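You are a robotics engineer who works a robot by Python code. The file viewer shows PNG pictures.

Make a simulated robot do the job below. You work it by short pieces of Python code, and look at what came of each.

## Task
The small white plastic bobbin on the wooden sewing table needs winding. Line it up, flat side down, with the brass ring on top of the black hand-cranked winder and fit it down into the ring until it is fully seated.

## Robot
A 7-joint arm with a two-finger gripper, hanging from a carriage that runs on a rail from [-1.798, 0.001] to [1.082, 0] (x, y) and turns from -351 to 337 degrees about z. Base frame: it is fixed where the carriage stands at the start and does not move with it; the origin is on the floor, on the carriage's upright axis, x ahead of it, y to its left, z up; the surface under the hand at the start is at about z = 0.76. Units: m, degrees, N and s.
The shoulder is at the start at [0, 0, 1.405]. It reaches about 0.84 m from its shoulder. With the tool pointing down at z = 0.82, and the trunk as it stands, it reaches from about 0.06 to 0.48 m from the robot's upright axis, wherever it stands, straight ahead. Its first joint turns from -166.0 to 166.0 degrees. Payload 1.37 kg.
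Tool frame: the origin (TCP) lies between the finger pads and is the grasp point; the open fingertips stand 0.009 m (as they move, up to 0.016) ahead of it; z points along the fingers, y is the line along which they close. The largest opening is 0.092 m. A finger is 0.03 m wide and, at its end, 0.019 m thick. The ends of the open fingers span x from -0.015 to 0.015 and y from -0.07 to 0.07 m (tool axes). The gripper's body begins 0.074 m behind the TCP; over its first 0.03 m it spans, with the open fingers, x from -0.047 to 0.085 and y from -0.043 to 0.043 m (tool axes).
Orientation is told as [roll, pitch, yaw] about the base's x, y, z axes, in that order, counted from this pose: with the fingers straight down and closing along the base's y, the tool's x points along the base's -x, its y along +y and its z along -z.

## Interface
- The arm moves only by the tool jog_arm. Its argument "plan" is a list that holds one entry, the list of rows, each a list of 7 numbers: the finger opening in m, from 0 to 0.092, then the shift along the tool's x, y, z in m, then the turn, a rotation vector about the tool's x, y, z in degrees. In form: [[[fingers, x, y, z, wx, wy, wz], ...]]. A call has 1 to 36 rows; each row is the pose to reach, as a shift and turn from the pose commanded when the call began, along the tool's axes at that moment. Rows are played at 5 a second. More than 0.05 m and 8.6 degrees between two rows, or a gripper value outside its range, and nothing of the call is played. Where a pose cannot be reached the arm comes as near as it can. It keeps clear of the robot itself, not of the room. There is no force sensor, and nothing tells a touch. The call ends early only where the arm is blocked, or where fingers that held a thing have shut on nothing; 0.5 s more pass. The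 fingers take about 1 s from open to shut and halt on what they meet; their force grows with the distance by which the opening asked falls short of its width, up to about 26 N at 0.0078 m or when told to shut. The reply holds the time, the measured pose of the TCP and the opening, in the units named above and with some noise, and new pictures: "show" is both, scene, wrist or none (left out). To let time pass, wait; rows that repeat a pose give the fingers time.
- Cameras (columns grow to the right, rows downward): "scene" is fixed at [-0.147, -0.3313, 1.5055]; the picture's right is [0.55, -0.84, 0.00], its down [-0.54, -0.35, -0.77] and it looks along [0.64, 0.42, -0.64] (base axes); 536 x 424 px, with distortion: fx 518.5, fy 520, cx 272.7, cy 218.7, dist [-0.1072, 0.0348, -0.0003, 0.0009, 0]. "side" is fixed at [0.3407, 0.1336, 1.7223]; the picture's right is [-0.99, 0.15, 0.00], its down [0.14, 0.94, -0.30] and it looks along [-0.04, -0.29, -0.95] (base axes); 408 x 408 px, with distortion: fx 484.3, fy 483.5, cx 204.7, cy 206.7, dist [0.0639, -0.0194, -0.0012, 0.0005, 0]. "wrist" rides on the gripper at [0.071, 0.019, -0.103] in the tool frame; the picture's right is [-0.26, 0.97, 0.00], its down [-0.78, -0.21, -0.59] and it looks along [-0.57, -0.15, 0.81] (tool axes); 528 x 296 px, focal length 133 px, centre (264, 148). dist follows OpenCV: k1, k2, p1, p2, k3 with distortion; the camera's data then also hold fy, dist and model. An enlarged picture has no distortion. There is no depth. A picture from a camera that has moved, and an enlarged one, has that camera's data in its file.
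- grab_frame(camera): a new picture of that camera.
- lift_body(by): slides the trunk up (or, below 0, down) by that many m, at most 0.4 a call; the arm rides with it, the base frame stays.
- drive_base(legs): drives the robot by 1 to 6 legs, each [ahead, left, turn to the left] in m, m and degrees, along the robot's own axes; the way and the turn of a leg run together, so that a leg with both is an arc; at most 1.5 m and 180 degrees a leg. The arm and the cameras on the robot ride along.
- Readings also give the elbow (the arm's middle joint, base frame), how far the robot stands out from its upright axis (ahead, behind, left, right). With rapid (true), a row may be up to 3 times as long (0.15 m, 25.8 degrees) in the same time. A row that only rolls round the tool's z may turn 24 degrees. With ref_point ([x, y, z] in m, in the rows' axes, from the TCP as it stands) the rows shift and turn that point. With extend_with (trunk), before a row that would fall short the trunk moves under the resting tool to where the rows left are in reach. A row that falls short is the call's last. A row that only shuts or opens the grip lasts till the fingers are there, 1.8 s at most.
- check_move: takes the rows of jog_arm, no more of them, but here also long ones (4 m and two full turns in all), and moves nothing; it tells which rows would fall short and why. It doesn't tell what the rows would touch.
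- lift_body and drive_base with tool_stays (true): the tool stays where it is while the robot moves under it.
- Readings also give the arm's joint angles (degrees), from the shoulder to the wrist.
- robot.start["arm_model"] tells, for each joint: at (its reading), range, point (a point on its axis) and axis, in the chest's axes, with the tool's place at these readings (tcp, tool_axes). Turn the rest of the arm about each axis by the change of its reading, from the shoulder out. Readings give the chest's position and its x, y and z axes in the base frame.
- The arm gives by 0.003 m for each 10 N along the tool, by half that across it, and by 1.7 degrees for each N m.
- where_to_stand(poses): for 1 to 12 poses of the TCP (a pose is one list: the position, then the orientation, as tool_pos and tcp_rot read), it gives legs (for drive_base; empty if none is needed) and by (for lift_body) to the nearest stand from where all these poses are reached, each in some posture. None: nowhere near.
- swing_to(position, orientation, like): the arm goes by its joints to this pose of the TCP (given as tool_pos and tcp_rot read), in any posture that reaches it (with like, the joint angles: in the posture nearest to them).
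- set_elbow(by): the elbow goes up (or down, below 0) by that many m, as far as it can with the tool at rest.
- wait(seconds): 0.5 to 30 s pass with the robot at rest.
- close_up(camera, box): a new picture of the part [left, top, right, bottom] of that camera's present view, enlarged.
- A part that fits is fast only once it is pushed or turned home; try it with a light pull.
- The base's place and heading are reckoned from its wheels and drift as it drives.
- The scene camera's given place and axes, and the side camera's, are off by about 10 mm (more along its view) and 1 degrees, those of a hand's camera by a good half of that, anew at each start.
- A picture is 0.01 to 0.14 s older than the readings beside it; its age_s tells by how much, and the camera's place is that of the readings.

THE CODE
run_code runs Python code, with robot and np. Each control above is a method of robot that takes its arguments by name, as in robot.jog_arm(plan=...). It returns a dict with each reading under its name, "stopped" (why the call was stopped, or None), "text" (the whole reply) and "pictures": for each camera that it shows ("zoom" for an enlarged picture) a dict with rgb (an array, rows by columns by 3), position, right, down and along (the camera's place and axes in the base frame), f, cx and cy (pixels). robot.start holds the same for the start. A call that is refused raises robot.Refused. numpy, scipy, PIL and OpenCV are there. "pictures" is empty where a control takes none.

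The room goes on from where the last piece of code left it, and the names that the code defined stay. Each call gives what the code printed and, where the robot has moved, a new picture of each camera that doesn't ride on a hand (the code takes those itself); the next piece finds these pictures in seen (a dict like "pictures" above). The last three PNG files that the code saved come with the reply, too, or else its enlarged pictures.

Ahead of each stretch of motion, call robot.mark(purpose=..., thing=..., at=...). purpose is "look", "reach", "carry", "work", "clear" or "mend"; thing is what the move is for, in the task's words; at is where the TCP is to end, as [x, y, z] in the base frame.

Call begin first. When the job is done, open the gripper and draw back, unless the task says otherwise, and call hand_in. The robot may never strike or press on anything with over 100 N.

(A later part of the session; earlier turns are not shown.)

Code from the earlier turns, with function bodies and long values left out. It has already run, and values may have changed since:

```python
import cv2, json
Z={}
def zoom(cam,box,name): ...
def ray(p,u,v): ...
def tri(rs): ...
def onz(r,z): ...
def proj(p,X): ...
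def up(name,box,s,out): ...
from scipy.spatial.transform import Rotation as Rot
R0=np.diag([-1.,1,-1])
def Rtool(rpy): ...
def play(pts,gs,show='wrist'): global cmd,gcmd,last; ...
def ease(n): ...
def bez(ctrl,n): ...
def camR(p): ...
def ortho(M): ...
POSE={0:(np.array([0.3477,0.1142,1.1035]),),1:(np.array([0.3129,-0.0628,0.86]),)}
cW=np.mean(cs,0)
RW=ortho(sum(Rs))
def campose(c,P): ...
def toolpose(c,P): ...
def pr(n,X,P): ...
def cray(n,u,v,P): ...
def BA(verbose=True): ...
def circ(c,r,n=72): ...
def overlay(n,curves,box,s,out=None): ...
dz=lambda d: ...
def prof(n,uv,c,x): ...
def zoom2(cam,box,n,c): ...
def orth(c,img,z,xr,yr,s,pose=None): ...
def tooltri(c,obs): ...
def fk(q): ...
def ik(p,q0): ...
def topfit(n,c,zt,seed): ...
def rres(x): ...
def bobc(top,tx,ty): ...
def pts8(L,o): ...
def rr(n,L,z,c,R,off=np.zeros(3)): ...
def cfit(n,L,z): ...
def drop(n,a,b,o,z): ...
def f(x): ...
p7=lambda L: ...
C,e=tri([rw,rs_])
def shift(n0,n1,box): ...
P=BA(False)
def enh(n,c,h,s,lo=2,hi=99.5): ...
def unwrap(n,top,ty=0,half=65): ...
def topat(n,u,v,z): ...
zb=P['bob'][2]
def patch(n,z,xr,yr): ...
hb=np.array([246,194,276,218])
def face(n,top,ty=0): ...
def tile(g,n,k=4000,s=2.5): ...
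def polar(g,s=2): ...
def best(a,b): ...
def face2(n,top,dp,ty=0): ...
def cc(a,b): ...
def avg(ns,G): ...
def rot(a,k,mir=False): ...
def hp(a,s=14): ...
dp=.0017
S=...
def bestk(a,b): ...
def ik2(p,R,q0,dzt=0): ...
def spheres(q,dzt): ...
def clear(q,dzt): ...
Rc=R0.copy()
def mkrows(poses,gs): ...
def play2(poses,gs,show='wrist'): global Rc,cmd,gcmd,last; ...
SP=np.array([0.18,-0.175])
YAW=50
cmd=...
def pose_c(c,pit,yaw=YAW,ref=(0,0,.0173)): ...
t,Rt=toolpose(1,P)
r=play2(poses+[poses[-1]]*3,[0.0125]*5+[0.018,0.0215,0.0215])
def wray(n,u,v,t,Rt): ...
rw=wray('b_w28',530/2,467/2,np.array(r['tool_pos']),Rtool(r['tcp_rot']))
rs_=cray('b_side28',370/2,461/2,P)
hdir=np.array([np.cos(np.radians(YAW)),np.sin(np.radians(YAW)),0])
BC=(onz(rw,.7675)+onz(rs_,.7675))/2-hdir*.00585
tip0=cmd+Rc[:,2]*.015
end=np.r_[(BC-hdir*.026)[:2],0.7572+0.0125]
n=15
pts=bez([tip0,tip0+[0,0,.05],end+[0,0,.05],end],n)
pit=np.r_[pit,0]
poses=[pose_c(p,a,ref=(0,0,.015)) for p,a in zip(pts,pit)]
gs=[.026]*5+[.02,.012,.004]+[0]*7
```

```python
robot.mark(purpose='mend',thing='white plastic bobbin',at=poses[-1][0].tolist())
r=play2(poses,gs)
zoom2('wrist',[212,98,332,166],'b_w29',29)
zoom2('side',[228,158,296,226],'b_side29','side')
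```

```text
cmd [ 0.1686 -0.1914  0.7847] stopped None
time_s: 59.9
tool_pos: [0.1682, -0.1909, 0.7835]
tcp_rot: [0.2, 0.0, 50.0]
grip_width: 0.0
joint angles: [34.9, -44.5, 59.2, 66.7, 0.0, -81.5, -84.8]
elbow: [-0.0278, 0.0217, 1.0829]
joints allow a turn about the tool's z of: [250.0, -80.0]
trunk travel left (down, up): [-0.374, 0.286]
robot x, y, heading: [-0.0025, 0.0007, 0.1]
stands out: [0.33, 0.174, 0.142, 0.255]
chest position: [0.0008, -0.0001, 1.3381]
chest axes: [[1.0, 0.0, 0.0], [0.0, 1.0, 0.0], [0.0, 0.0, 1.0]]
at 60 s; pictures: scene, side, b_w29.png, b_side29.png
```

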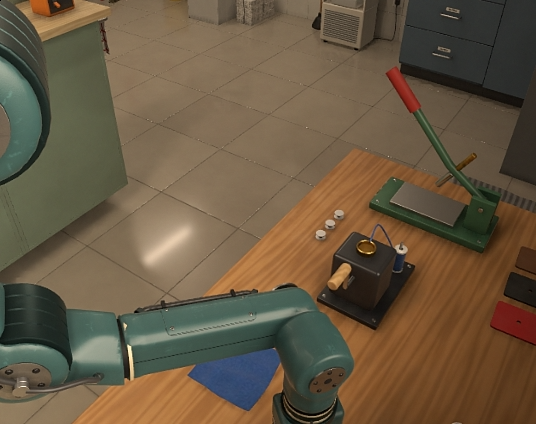

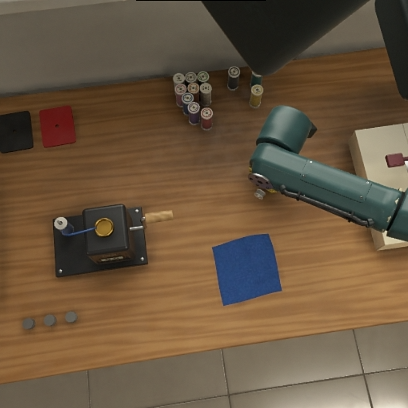

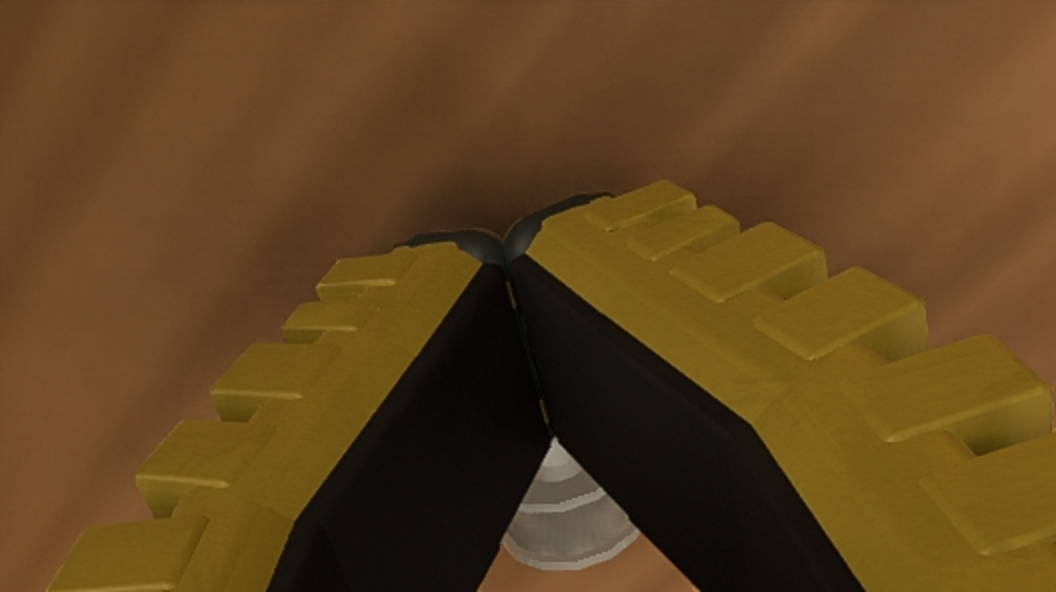

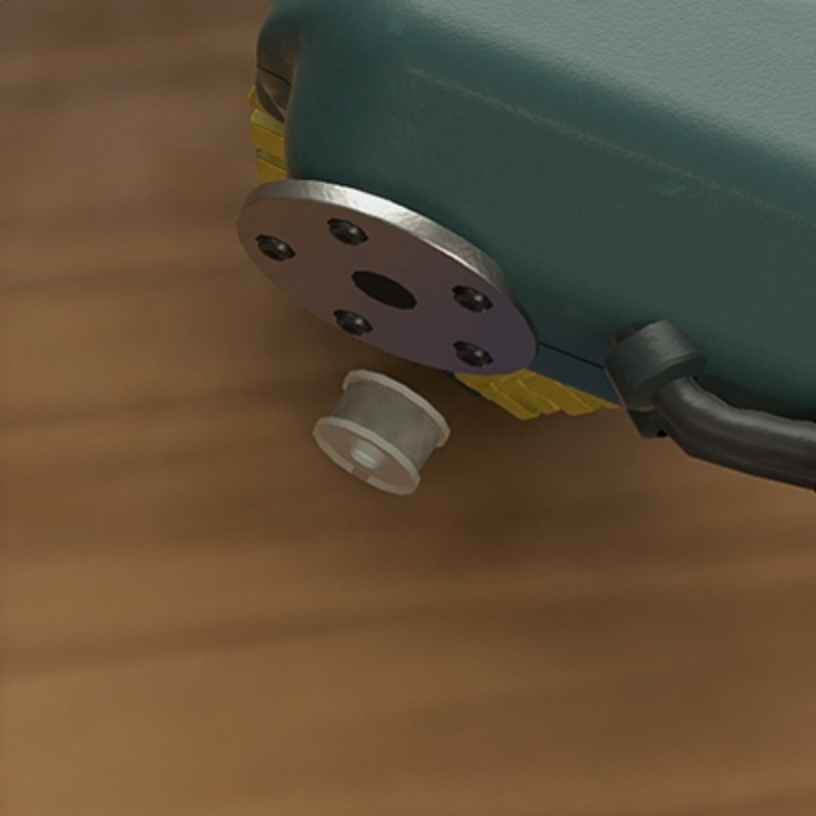

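```python
f1=onz(cray('b_side29',365/2,456/2,P),.7675);pdir=np.array([-hdir[1],hdir[0],0])
tp=(cmd+np.array(r['tool_pos']))/2
f2=onz(wray('b_w29',551/2,461/2,tp,Rc),.7675)
print('side far face',((f1-tp)@hdir-.0117)*1000,(f1-tp)@pdir*1000,'wrist',(f2-tp)@hdir*1000,(f2-tp)@pdir*1000)
far=((f1-tp)@hdir-.0117+(f2-tp)@hdir)/2;lat=((f1-tp)@pdir+(f2-tp)@pdir)/2;gap=far-.0145;print(gap,lat)
assert .003<gap<.011 and abs(lat)<.005
base=cmd+pdir*lat+hdir*gap-[0,0,.0005]
pts=[base+hdir*s/1000+[0,0,h/1000] for s,h in ((-3,-2),(0,0),(2.5,2),(5,3.4),(8,4.4),(11,5),(13,5.3))]
robot.mark(purpose='mend',thing='white plastic bobbin',at=pts[-1].tolist())
r=play2([(p,Rc) for p in pts],[0]*len(pts))
zoom2('wrist',[212,98,332,166],'b_w30',30)
zoom2('side',[220,166,288,234],'b_side30','side')
```

```text
side far face 21.865563079354445 -1.2659131276961157 wrist 23.71891722400956 -2.339378923853024
0.008292240151682001 -0.0018026460257745697
cmd [ 0.1836 -0.1762  0.7895] stopped None
time_s: 61.7
tool_pos: [0.1826, -0.1743, 0.7893]
tcp_rot: [0.1, 0.1, 50.0]
grip_width: 0.0
joint angles: [29.9, -45.3, 59.7, 67.8, -0.1, -82.3, -79.9]
elbow: [-0.0319, 0.0176, 1.0896]
joints allow a turn about the tool's z of: [250.0, -90.0]
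trunk travel left (down, up): [-0.374, 0.286]
robot x, y, heading: [-0.0025, 0.0007, 0.1]
stands out: [0.33, 0.18, 0.132, 0.239]
chest position: [0.0008, -0.0001, 1.3381]
chest axes: [[1.0, 0.0, 0.0], [0.0, 1.0, 0.0], [0.0, 0.0, 1.0]]
at 62 s; pictures: scene, side, b_w30.png, b_side30.png
```

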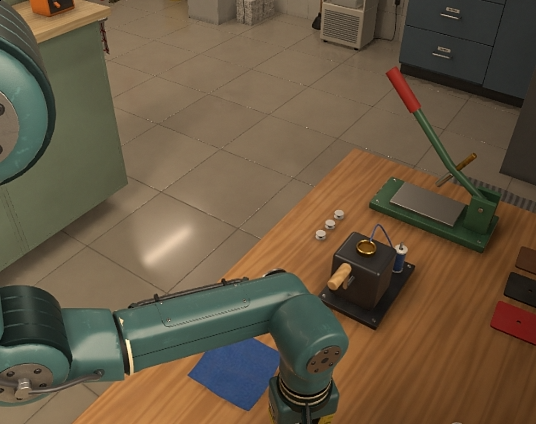

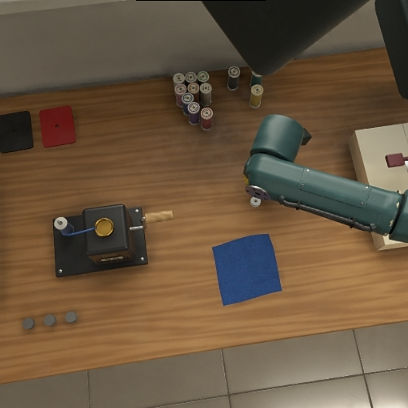

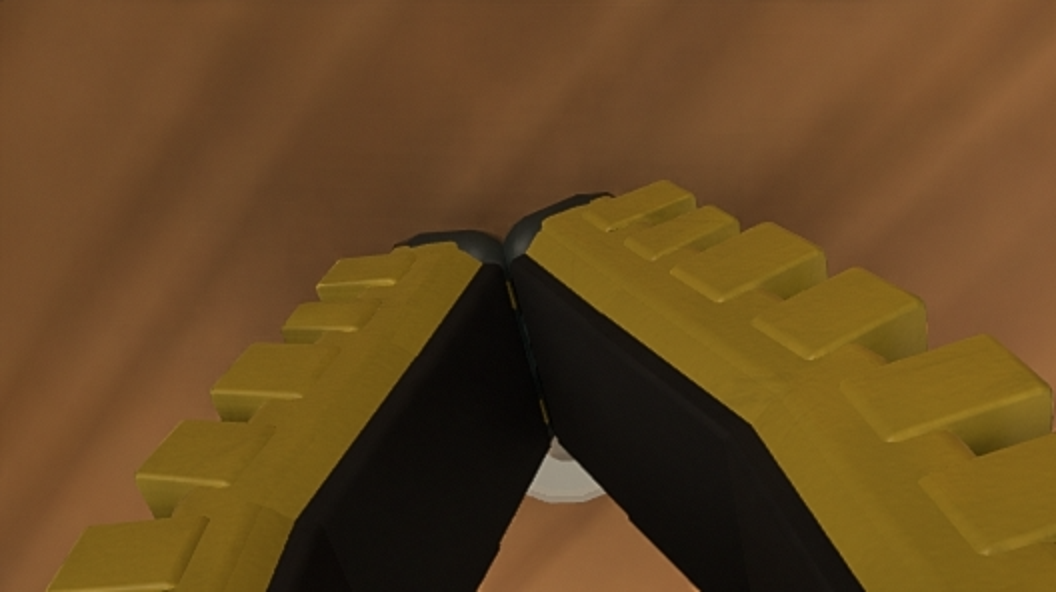

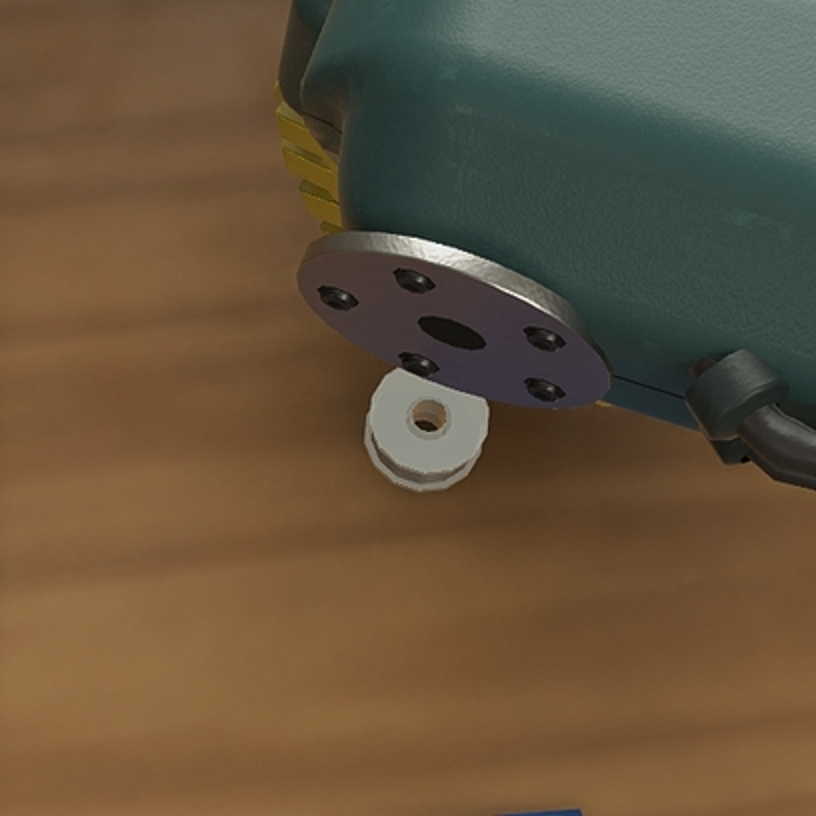

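```python
B3=onz(cray('b_side30',429.5/2,414.5/2,P),zb);print(B3)
print('face vs first',bestk(S['before'],face2('b_side30',B3,dp)),'vs fallen',bestk(S['ring'],face2('b_side30',B3,dp)))
tgt=np.array([B3[0],B3[1]-.0005,0.790])
robot.mark(purpose='reach',thing='white plastic bobbin',at=[float(B3[0]),float(B3[1]),0.780])
n=6;e=ease(n)
r=play2([(cmd+(tgt-cmd)*s,Rtool([0,0,YAW*(1-s)])) for s in e],[.012,.02,.028,.032,.032,.032])
zoom2('wrist',[222,98,322,154],'b_w31',31);POSE[31]=((cmd+np.array(r['tool_pos']))/2,)
```

```text
[ 0.19826089 -0.15687631  0.76886923]
face vs first (300, 0.33) vs fallen (218, 0.2)
Traceback (most recent call last):
  File "code68", line 6, in <module>
    r=play2([(cmd+(tgt-cmd)*s,Rtool([0,0,YAW*(1-s)])) for s in e],[.012,.02,.028,.032,.032,.032])
  File "code60", line 3, in play2
    r=robot.jog_arm(plan=[mkrows(poses,gs)],show=show)
Refused: row 2 steps farther than a row can; nothing moved
at 62 s; pictures: scene, side
```

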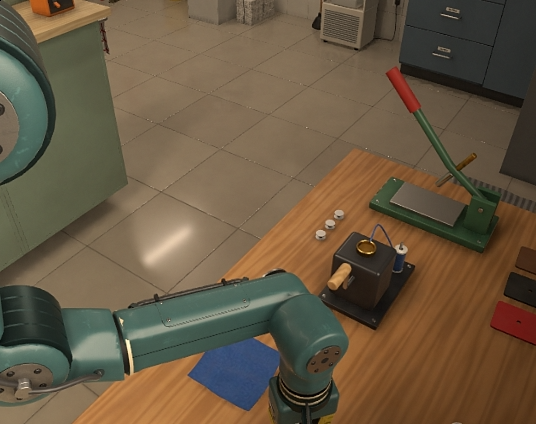

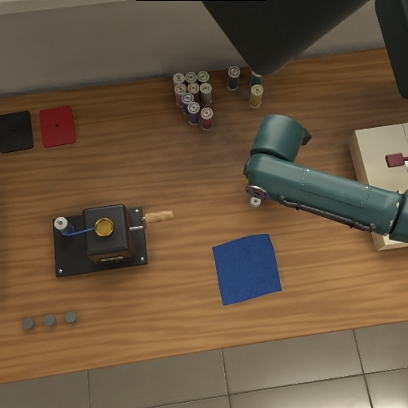

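```python
tgt=np.array([B3[0]+.0005,B3[1]-.0008,0.790])
robot.mark(purpose='reach',thing='white plastic bobbin',at=[float(B3[0]),float(B3[1]),0.780])
r=play2([(cmd+(tgt-cmd)*s,Rc) for s in ease(5)],[.012,.02,.028,.032,.032])
zoom2('wrist',[222,98,322,154],'b_w31',31)
ROT={}
def toolpose(c,P):
    e=P.get(('T',c),np.zeros(6));return POSE[c][0]+e[:3],Rot.from_rotvec(e[3:]).as_matrix()@ROT.get(c,R0)
POSE[31]=((cmd+np.array(r['tool_pos']))/2,);ROT[31]=Rc
for z in (.020,.021,.022): print(z,topfit('b_w31',31,z,(260,205)))
```

```text
cmd [ 0.1988 -0.1577  0.79  ] stopped None
time_s: 63.2
tool_pos: [0.198, -0.1566, 0.7896]
tcp_rot: [0.2, 0.1, 50.0]
grip_width: 0.0328
joint angles: [24.4, -45.3, 59.7, 68.0, -0.1, -82.4, -74.4]
elbow: [-0.0349, 0.0166, 1.084]
joints allow a turn about the tool's z of: [240.0, -90.0]
trunk travel left (down, up): [-0.374, 0.286]
robot x, y, heading: [-0.0025, 0.0007, 0.1]
stands out: [0.33, 0.184, 0.119, 0.221]
chest position: [0.0008, -0.0001, 1.3381]
chest axes: [[1.0, 0.0, 0.0], [0.0, 1.0, 0.0], [0.0, 0.0, 1.0]]
0.02 (array([ 0.113,  0.363, 10.068]), np.float64(0.088))
0.021 (array([-0.448,  0.274, 10.15 ]), np.float64(0.089))
0.022 (array([-1.01 ,  0.186, 10.231]), np.float64(0.089))
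at 63 s; pictures: scene, side, b_w31.png
```

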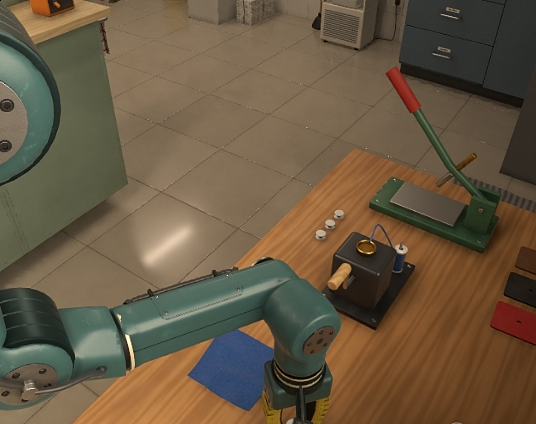

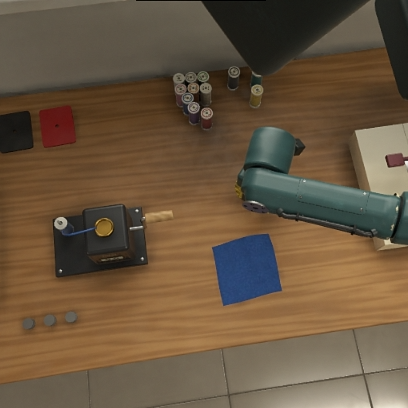

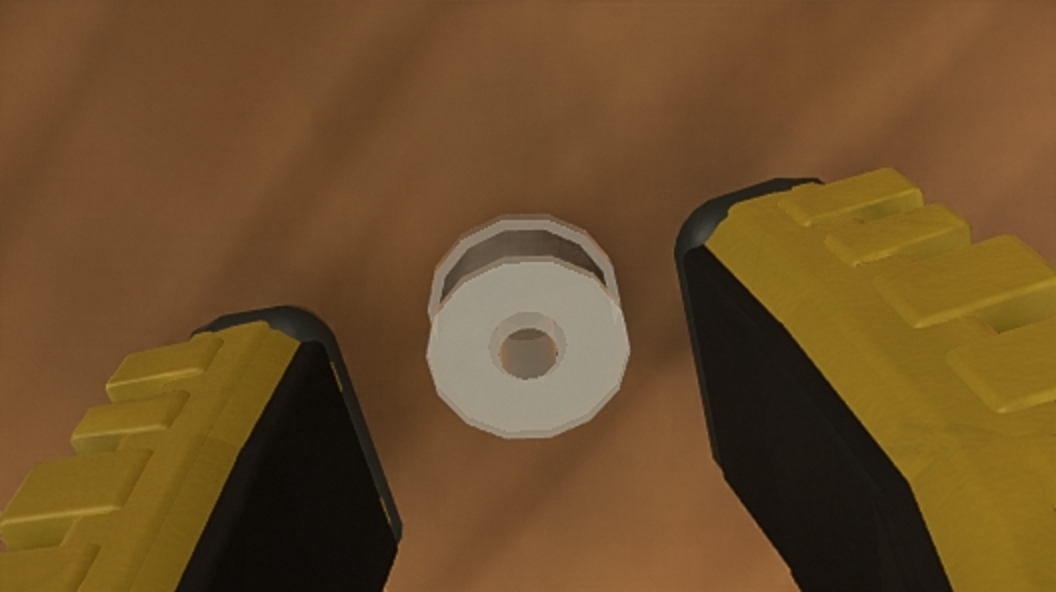

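```python
t,Rt=toolpose(31,P);top31=t+Rt@np.array([-.0005,.00027,.0211])
fa=avg(('a','b'),{'a':face2('b_w31',top31,dp),'b':face2('b_side30',B3,dp)})
print('face vs first',bestk(S['before'],face2('b_w31',top31,dp)),bestk(S['before'],fa),'vs fallen',bestk(S['ring'],face2('b_w31',top31,dp)))
def phase(n,u,v,zt):
    I=np.eye(3);c=onz(wray(n,u,v,np.zeros(3),I),zt)
    e=P['wrist'];o=cW+RW@e[:3];R=RW@Rot.from_rotvec(e[3:]).as_matrix();p=Z[n]
    th=np.radians(np.arange(180-38.57,180+38.57,.5));rad=np.arange(.009,.0112,.00002);T,Rr=np.meshgrid(th,rad)
    q=(c+np.stack([Rr*np.cos(T),Rr*np.sin(T),0*T],-1)-o)@R
    g=cv2.remap(p['rgb'][...,2].astype(np.float32),(p['cx']+p['f']*q[...,0]/q[...,2]-.5).astype(np.float32),(p['cy']+p['f']*q[...,1]/q[...,2]-.5).astype(np.float32),cv2.INTER_CUBIC)
    ed=rad[np.argmin(np.gradient(cv2.GaussianBlur(g,(0,0),3),axis=0),0)];ed=ed-np.polyval(np.polyfit(th,ed,2),th)
    z=(ed*np.exp(14j*th)).mean();return round(np.degrees(np.angle(z))/14%25.71,1),round(abs(z)*2000,2)
for a in (('b_w3',265.4,211.3,.008),('b_w8',265,212.3,.0058),('b_w10',265.2,215.7,.007),('b_w18',262.4,201.2,.0114),('b_w21',264.5,199.5,.0116),('b_w26',264.5,200,.0116),('b_w31',264,177,.0211)): print(a[0],phase(*a))
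```

```text
face vs first (300, 0.6) (300, 0.56) vs fallen (72, 0.26)
b_w3 (np.float64(18.2), np.float64(0.09))
b_w8 (np.float64(19.2), np.float64(0.1))
b_w10 (np.float64(11.7), np.float64(0.1))
b_w18 (np.float64(14.7), np.float64(0.14))
b_w21 (np.float64(12.5), np.float64(0.1))
b_w26 (np.float64(12.4), np.float64(0.1))
b_w31 (np.float64(0.7), np.float64(0.1))
at 63 s; pictures: none, as the robot has not moved
```

```python
tgt=cmd+Rc@np.array([-.0003,.00027,.0099]);Y2=36.2
robot.mark(purpose='reach',thing='white plastic bobbin',at=tgt.tolist())
poses=[(cmd+(tgt-cmd)*s,Rtool([0,0,YAW+(Y2-YAW)*s])) for s in ease(4)]
r=play2(poses+[poses[-1]]*3,[.032,.028,.025,.025,.020,.016,.0125])
zoom2('wrist',[222,98,322,154],'b_w32',32)
s=shift('b_w26','b_w32',np.array([238,172,290,222]));print('vs good grip',s,phase('b_w32',264.5+s[0][0],200+s[0][1],.0114))
if r['stopped'] is None and np.abs(s[0]).max()<5:
    robot.mark(purpose='carry',thing='white plastic bobbin',at=[0.4923,-0.1156,0.895])
    r=play2([(cmd+np.array([0,0,.010])*s,Rc) for s in ease(4)],[.0125]*4)
    zoom2('wrist',[222,98,322,154],'b_w33',33)
    s=shift('b_w26','b_w33',np.array([238,172,290,222]));print('vs good grip',s,phase('b_w33',264.5+s[0][0],200+s[0][1],.0114))
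```

```text
cmd [ 0.1987 -0.1573  0.7801] stopped None
time_s: 65.2
tool_pos: [0.1977, -0.1564, 0.7797]
tcp_rot: [0.2, -0.1, 36.1]
grip_width: 0.0148
joint angles: [24.6, -44.2, 58.3, 66.7, 0.1, -80.9, -60.8]
elbow: [-0.0325, 0.0131, 1.0848]
joints allow a turn about the tool's z of: [230.0, -110.0]
trunk travel left (down, up): [-0.374, 0.286]
robot x, y, heading: [-0.0025, 0.0007, 0.1]
stands out: [0.33, 0.182, 0.118, 0.204]
chest position: [0.0008, -0.0001, 1.3381]
chest axes: [[1.0, 0.0, 0.0], [0.0, 1.0, 0.0], [0.0, 0.0, 1.0]]
vs good grip (array([0.55, 3.68]), 0.982) (np.float64(12.4), np.float64(0.1))
cmd [ 0.1987 -0.1573  0.7901] stopped None
time_s: 66.2
tool_pos: [0.1995, -0.1566, 0.7905]
tcp_rot: [0.1, -0.1, 36.1]
grip_width: 0.0148
joint angles: [24.6, -45.2, 59.5, 68.2, 0.1, -82.5, -60.8]
elbow: [-0.0363, 0.0142, 1.0864]
joints allow a turn about the tool's z of: [230.0, -110.0]
trunk travel left (down, up): [-0.374, 0.286]
robot x, y, heading: [-0.0025, 0.0007, 0.1]
stands out: [0.33, 0.183, 0.119, 0.205]
chest position: [0.0008, -0.0001, 1.3381]
chest axes: [[1.0, 0.0, 0.0], [0.0, 1.0, 0.0], [0.0, 0.0, 1.0]]
vs good grip (array([0.55, 3.73]), 0.997) (np.float64(12.4), np.float64(0.1))
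at 66 s; pictures: scene, side, b_w32.png, b_w33.png
```

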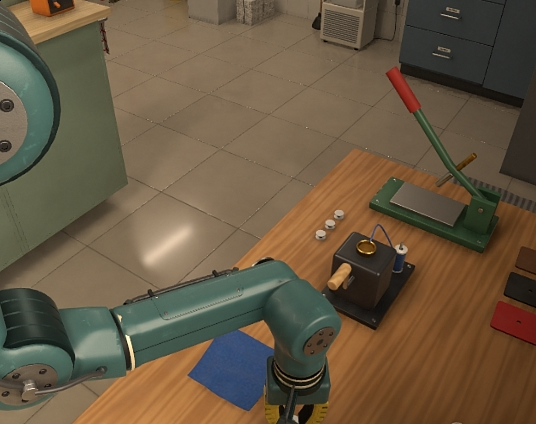

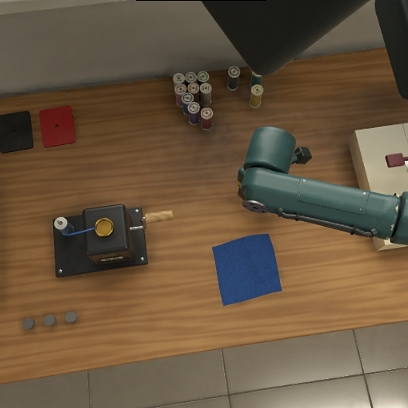

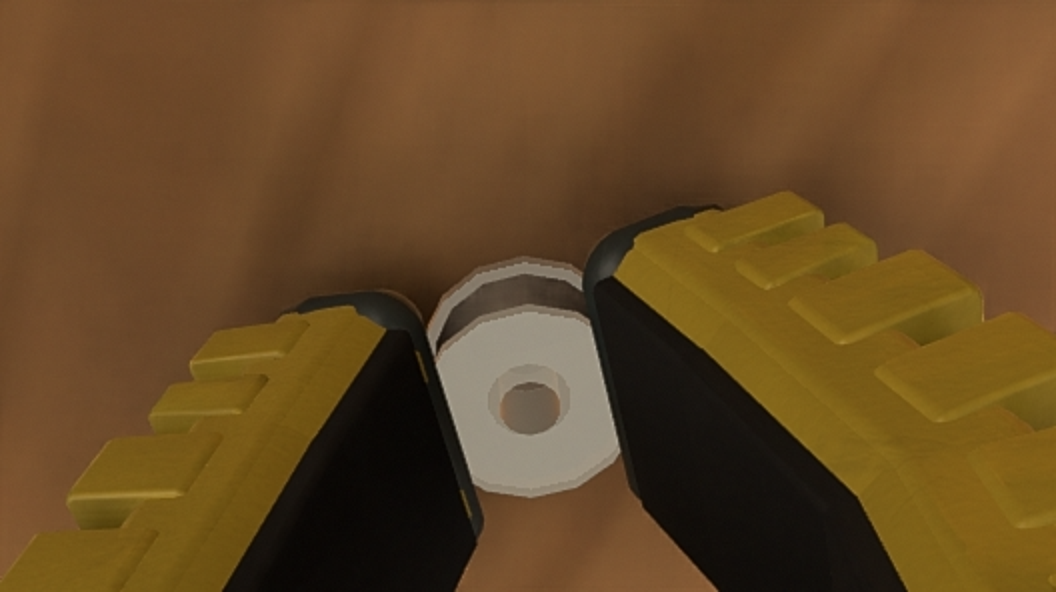

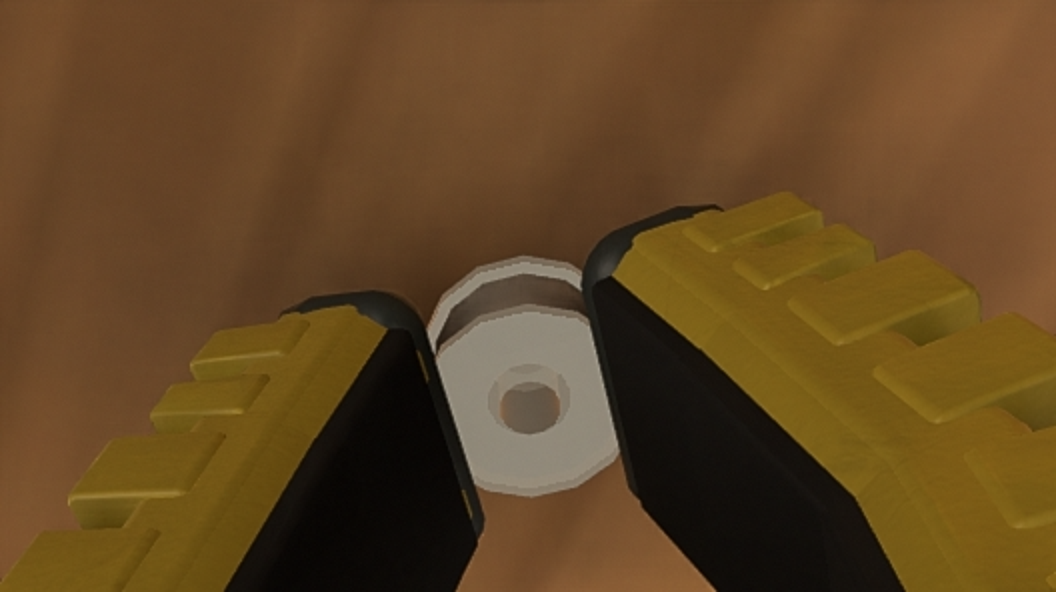

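```python
tgt=np.array([0.4921,-0.1156,0.912])
robot.mark(purpose='carry',thing='white plastic bobbin',at=[0.4921,-0.1156,0.895])
n=20;pts=bez([cmd,[0.28,-0.20,0.80],[0.33,-0.225,0.91],[0.43,-0.21,0.965],[0.4921,-0.1156,0.965],tgt],n)
yw=Y2*np.r_[1-ease(n-5),np.zeros(5)];poses=[(p,Rtool([0,0,y])) for p,y in zip(pts,yw)]
print(pts.round(3).tolist())
ck=robot.check_move(plan=[mkrows(poses,[.0125]*n)])['text'];print(ck)
if ck.startswith('every'):
    r=play2(poses,[.0125]*n)
    zoom2('wrist',[222,98,322,154],'b_w34',34);zoom2('scene',[330,215,405,274],'g_scene34','scene');POSE[34]=((cmd+np.array(r['tool_pos']))/2,)
    print('in hand',shift('b_w33','b_w34',np.array([238,176,290,226])))
```

```text
[[0.201, -0.159, 0.79], [0.208, -0.162, 0.792], [0.219, -0.168, 0.795], [0.233, -0.175, 0.802], [0.25, -0.182, 0.812], [0.268, -0.189, 0.825], [0.287, -0.195, 0.841], [0.308, -0.199, 0.859], [0.33, -0.201, 0.877], [0.352, -0.199, 0.896], [0.376, -0.195, 0.912], [0.4, -0.187, 0.927], [0.422, -0.176, 0.937], [0.444, -0.163, 0.943], [0.462, -0.148, 0.945], [0.477, -0.134, 0.941], [0.486, -0.123, 0.933], [0.491, -0.117, 0.923], [0.492, -0.116, 0.915], [0.492, -0.116, 0.912]]
every row is in reach
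cmd [ 0.4921 -0.1156  0.912 ] stopped None
time_s: 70.7
tool_pos: [0.491, -0.1158, 0.9129]
tcp_rot: [0.1, 0.0, 0.2]
grip_width: 0.0148
joint angles: [6.5, 20.1, 43.5, 29.7, 0.2, -93.4, -6.7]
elbow: [0.2046, -0.0228, 1.1528]
joints allow a turn about the tool's z of: [170.0, -160.0]
trunk travel left (down, up): [-0.374, 0.286]
robot x, y, heading: [-0.0025, 0.0007, 0.1]
stands out: [0.539, 0.094, 0.094, 0.158]
chest position: [0.0008, -0.0001, 1.3381]
chest axes: [[1.0, 0.0, 0.0], [0.0, 1.0, 0.0], [0.0, 0.0, 1.0]]
in hand (array([-0.05,  0.03]), 0.995)
at 71 s; pictures: scene, side, b_w34.png, g_scene34.png
```

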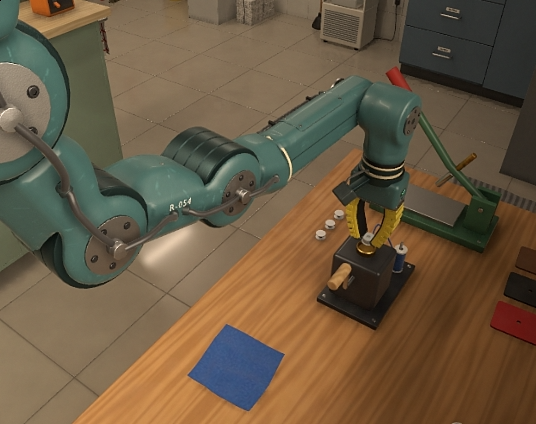

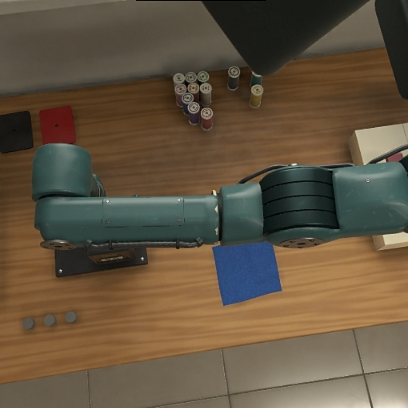

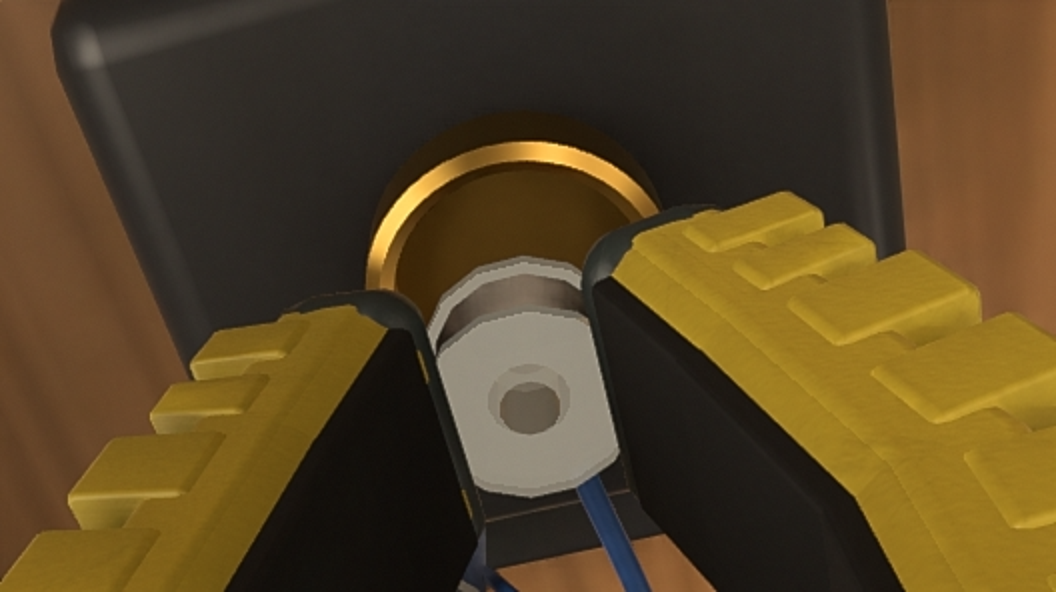

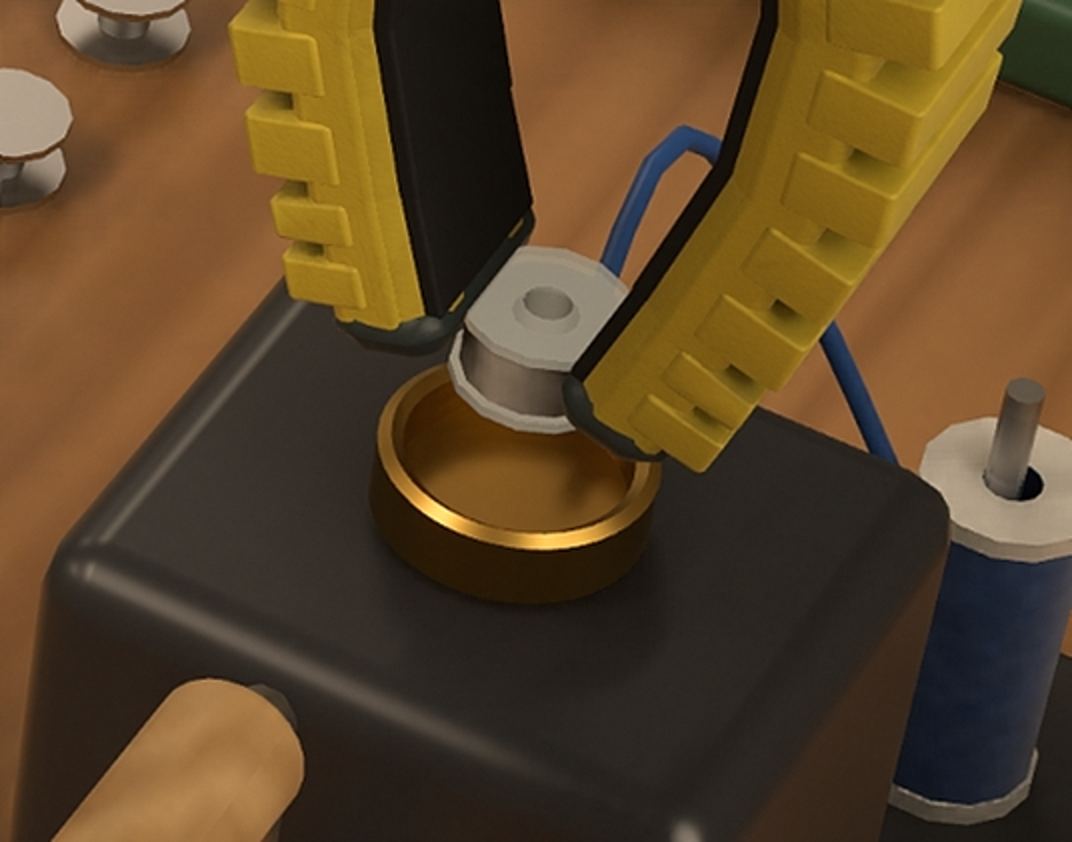

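```python
T4=topat('g_scene34',274.2,152,POSE[34][0][2]-.0108);T4b=tri([cray('g_scene34',274.2,152,P),cray('b_w34',265,203.8,P)])[0];print(T4,T4b,C)
d=np.clip(C[:2]-T4[:2],-.0015,.0015)
tgt=np.r_[cmd[:2]+d,0.8885]
robot.mark(purpose='work',thing='white plastic bobbin',at=[float(tgt[0]),float(tgt[1]),0.895])
zs=[.911,.908,.904,.900,.897,.8948,.893,.891,.8893,.8885]
r=play2([(np.r_[cmd[:2]+d*min(1,(i+1)/3),z],R0) for i,z in enumerate(zs)],[.0125]*len(zs))
zoom2('wrist',[222,98,322,154],'b_w35',35);zoom2('scene',[330,215,405,274],'g_scene35','scene')
print('vs earlier seat',shift('g_scene17','g_scene35',hb),'in hand',shift('b_w33','b_w35',np.array([238,176,290,226])))
```

```text
[ 0.49227095 -0.11542062  0.90165   ] [ 0.49171773 -0.1156507   0.90221296] [ 0.49236848 -0.11535071  0.8788198 ]
cmd [ 0.4922 -0.1155  0.8885] stopped None
time_s: 72.8
tool_pos: [0.4914, -0.1145, 0.8933]
tcp_rot: [0.0, 0.0, 0.2]
grip_width: 0.0166
joint angles: [6.3, 21.4, 40.5, 28.3, 0.1, -90.3, -6.6]
elbow: [0.2085, -0.0232, 1.1475]
joints allow a turn about the tool's z of: [170.0, -160.0]
trunk travel left (down, up): [-0.374, 0.286]
robot x, y, heading: [-0.0026, 0.0007, 0.1]
stands out: [0.539, 0.094, 0.094, 0.158]
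chest position: [0.0005, 0.0, 1.3383]
chest axes: [[1.0, 0.0, -0.0002], [0.0, 1.0, 0.0001], [0.0002, -0.0001, 1.0]]
vs earlier seat (array([-2.15, -1.58]), 0.998) in hand (array([0.33, 2.27]), 0.994)
at 73 s; pictures: scene, side, b_w35.png, g_scene35.png
```

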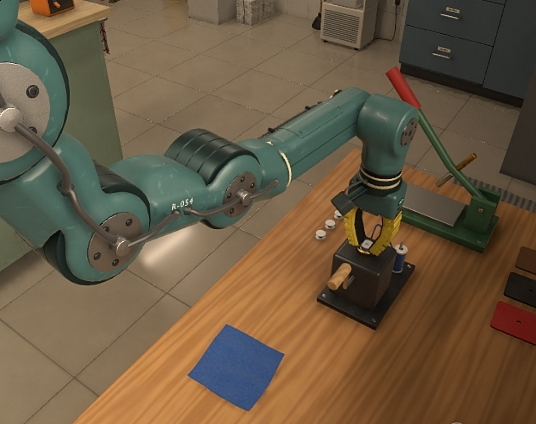

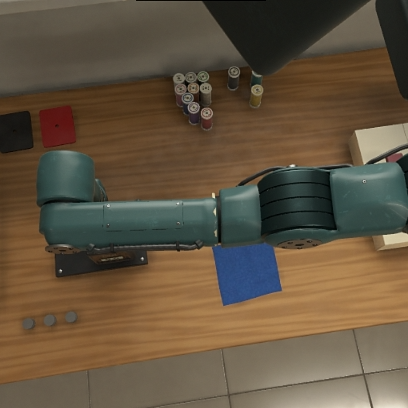

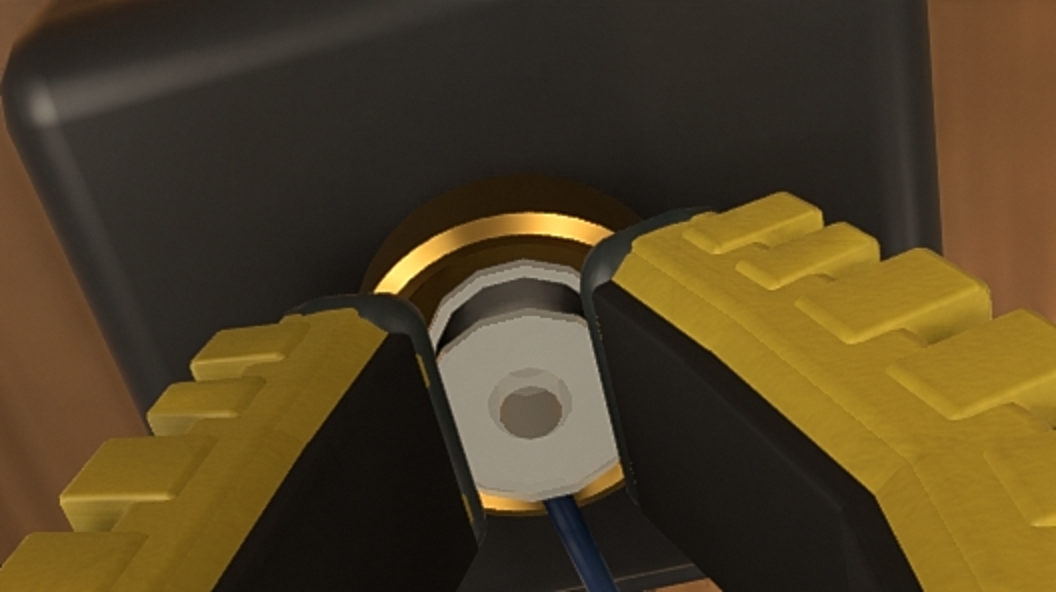

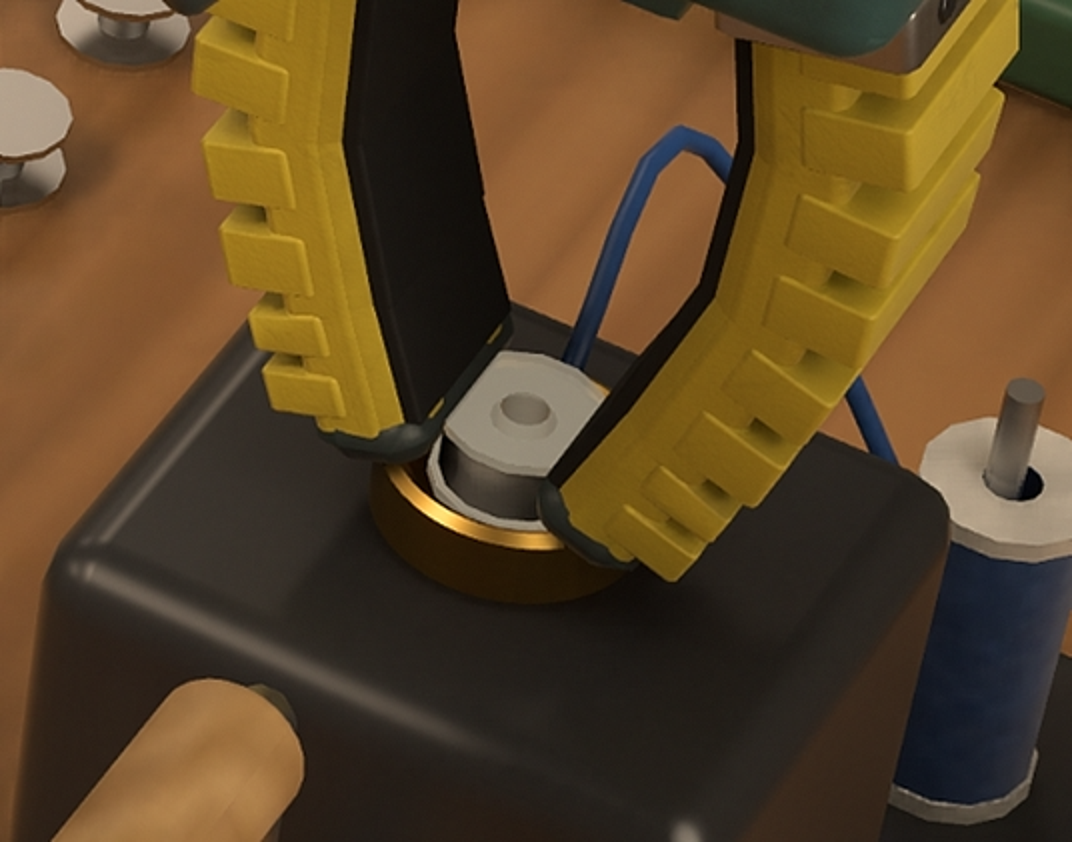

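```python
tgt=np.r_[cmd[:2],0.8953]
robot.mark(purpose='work',thing='white plastic bobbin',at=tgt.tolist())
r=play2([(p,R0) for p in bez([cmd,tgt],5)],[.0125]*5)
zoom2('wrist',[222,98,322,154],'b_w36',36);zoom2('scene',[330,215,405,274],'g_scene36','scene')
print('bobbin vs pressed',shift('g_scene35','g_scene36',hb),'in hand',shift('b_w33','b_w36',np.array([238,176,290,226])))
print('hand body vs pressed',shift('g_scene35','g_scene36',np.array([350,8,480,34])))
print('ring in wrist',shift('b_w35','b_w36',np.array([215,95,300,122])))
```

```text
cmd [ 0.4922 -0.1155  0.8953] stopped None
time_s: 74.0
tool_pos: [0.4923, -0.1154, 0.8963]
tcp_rot: [0.1, 0.0, 0.2]
grip_width: 0.0153
joint angles: [6.4, 21.1, 41.0, 28.5, 0.2, -90.7, -6.6]
elbow: [0.2085, -0.0232, 1.1475]
joints allow a turn about the tool's z of: [170.0, -160.0]
trunk travel left (down, up): [-0.374, 0.286]
robot x, y, heading: [-0.0025, 0.0007, 0.1]
stands out: [0.539, 0.094, 0.094, 0.157]
chest position: [0.0008, -0.0001, 1.338]
chest axes: [[1.0, 0.0, 0.0], [0.0, 1.0, 0.0], [0.0, 0.0, 1.0]]
bobbin vs pressed (array([ 0.07, -0.99]), 0.999) in hand (array([-0.01,  0.23]), 0.996)
hand body vs pressed (array([ 0.85, -2.28]), 0.966)
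ring in wrist (array([-0.04, -1.95]), 0.999)
at 74 s; pictures: scene, side, b_w36.png, g_scene36.png
```

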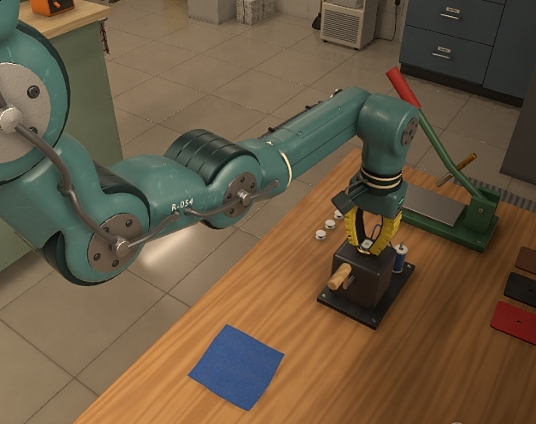

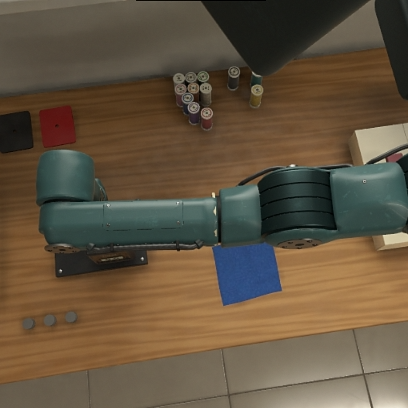

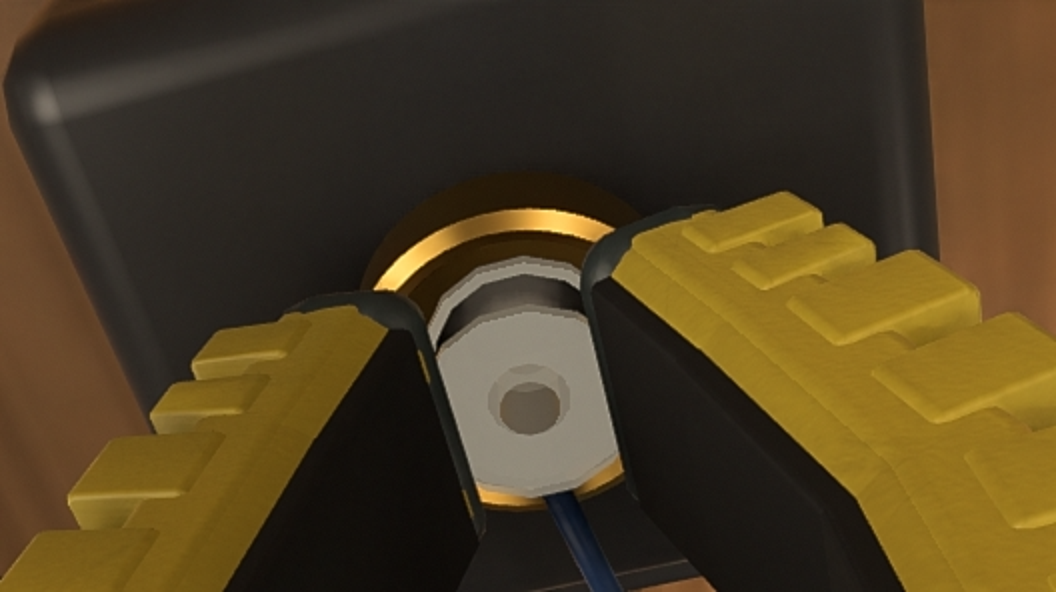

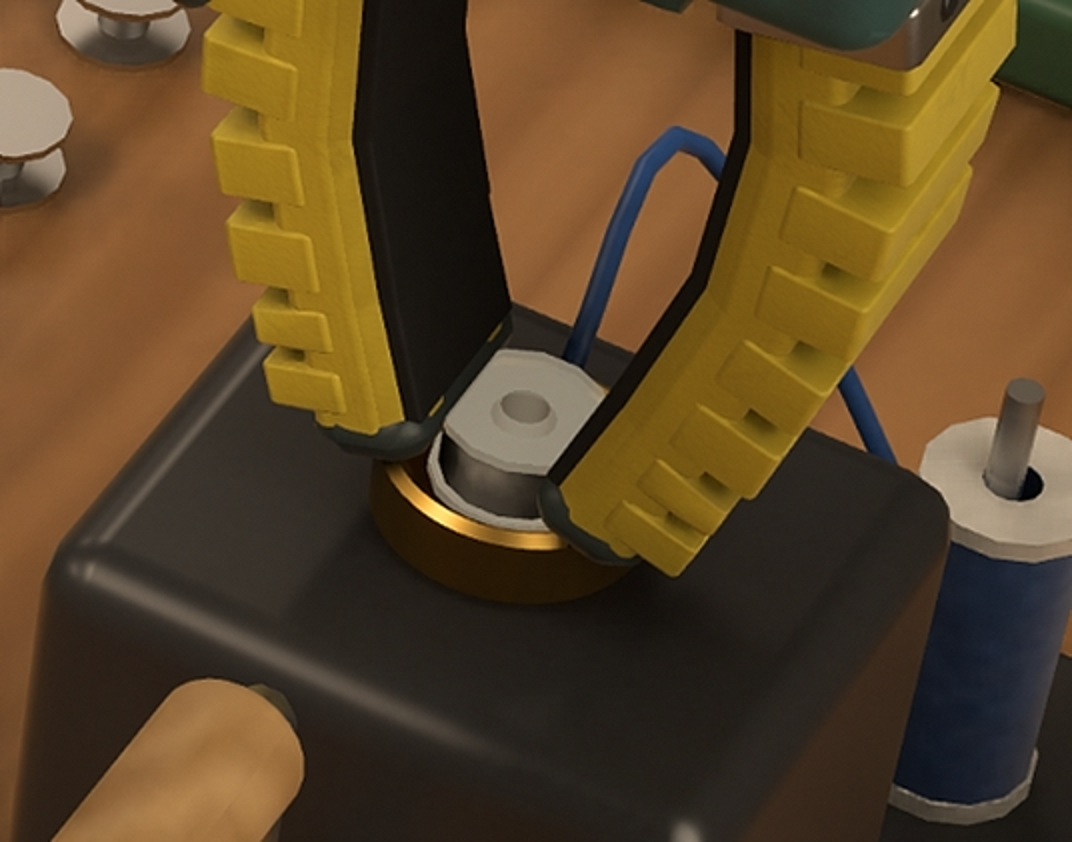

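```python
r=play2([(cmd+[0,0,.0004],R0),(cmd+[0,0,.0008],R0)],[.0125]*2)
zoom2('wrist',[222,98,322,154],'b_w37',37);zoom2('scene',[330,215,405,274],'g_scene37','scene')
print('bobbin vs pressed',shift('g_scene35','g_scene37',hb),'in hand',shift('b_w33','b_w37',np.array([238,176,290,226])))
print('hand body vs pressed',shift('g_scene35','g_scene37',np.array([350,8,480,30])))
print('ring in wrist',shift('b_w35','b_w37',np.array([215,95,300,122])),'ring in scene',shift('g_scene35','g_scene37',np.array([195,268,280,305])))
```

```text
cmd [ 0.4922 -0.1155  0.8961] stopped None
time_s: 74.7
tool_pos: [0.4907, -0.1144, 0.8976]
tcp_rot: [0.1, 0.0, 0.2]
grip_width: 0.0148
joint angles: [6.4, 21.0, 41.1, 28.6, 0.2, -90.8, -6.6]
elbow: [0.2085, -0.0232, 1.1475]
joints allow a turn about the tool's z of: [170.0, -160.0]
trunk travel left (down, up): [-0.374, 0.286]
robot x, y, heading: [-0.0025, 0.0007, 0.1]
stands out: [0.539, 0.094, 0.094, 0.157]
chest position: [0.0008, -0.0001, 1.3381]
chest axes: [[1.0, 0.0, 0.0], [0.0, 1.0, 0.0], [0.0, 0.0, 1.0]]
bobbin vs pressed (array([ 0.79, -4.36]), 0.998) in hand (array([-0.05,  0.16]), 0.996)
hand body vs pressed (array([ 1.8 , -6.32]), 0.963)
ring in wrist (array([-0.23, -4.47]), 0.998) ring in scene (array([1.4 , 0.14]), 0.996)
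at 75 s; pictures: scene, side, b_w37.png, g_scene37.png
```

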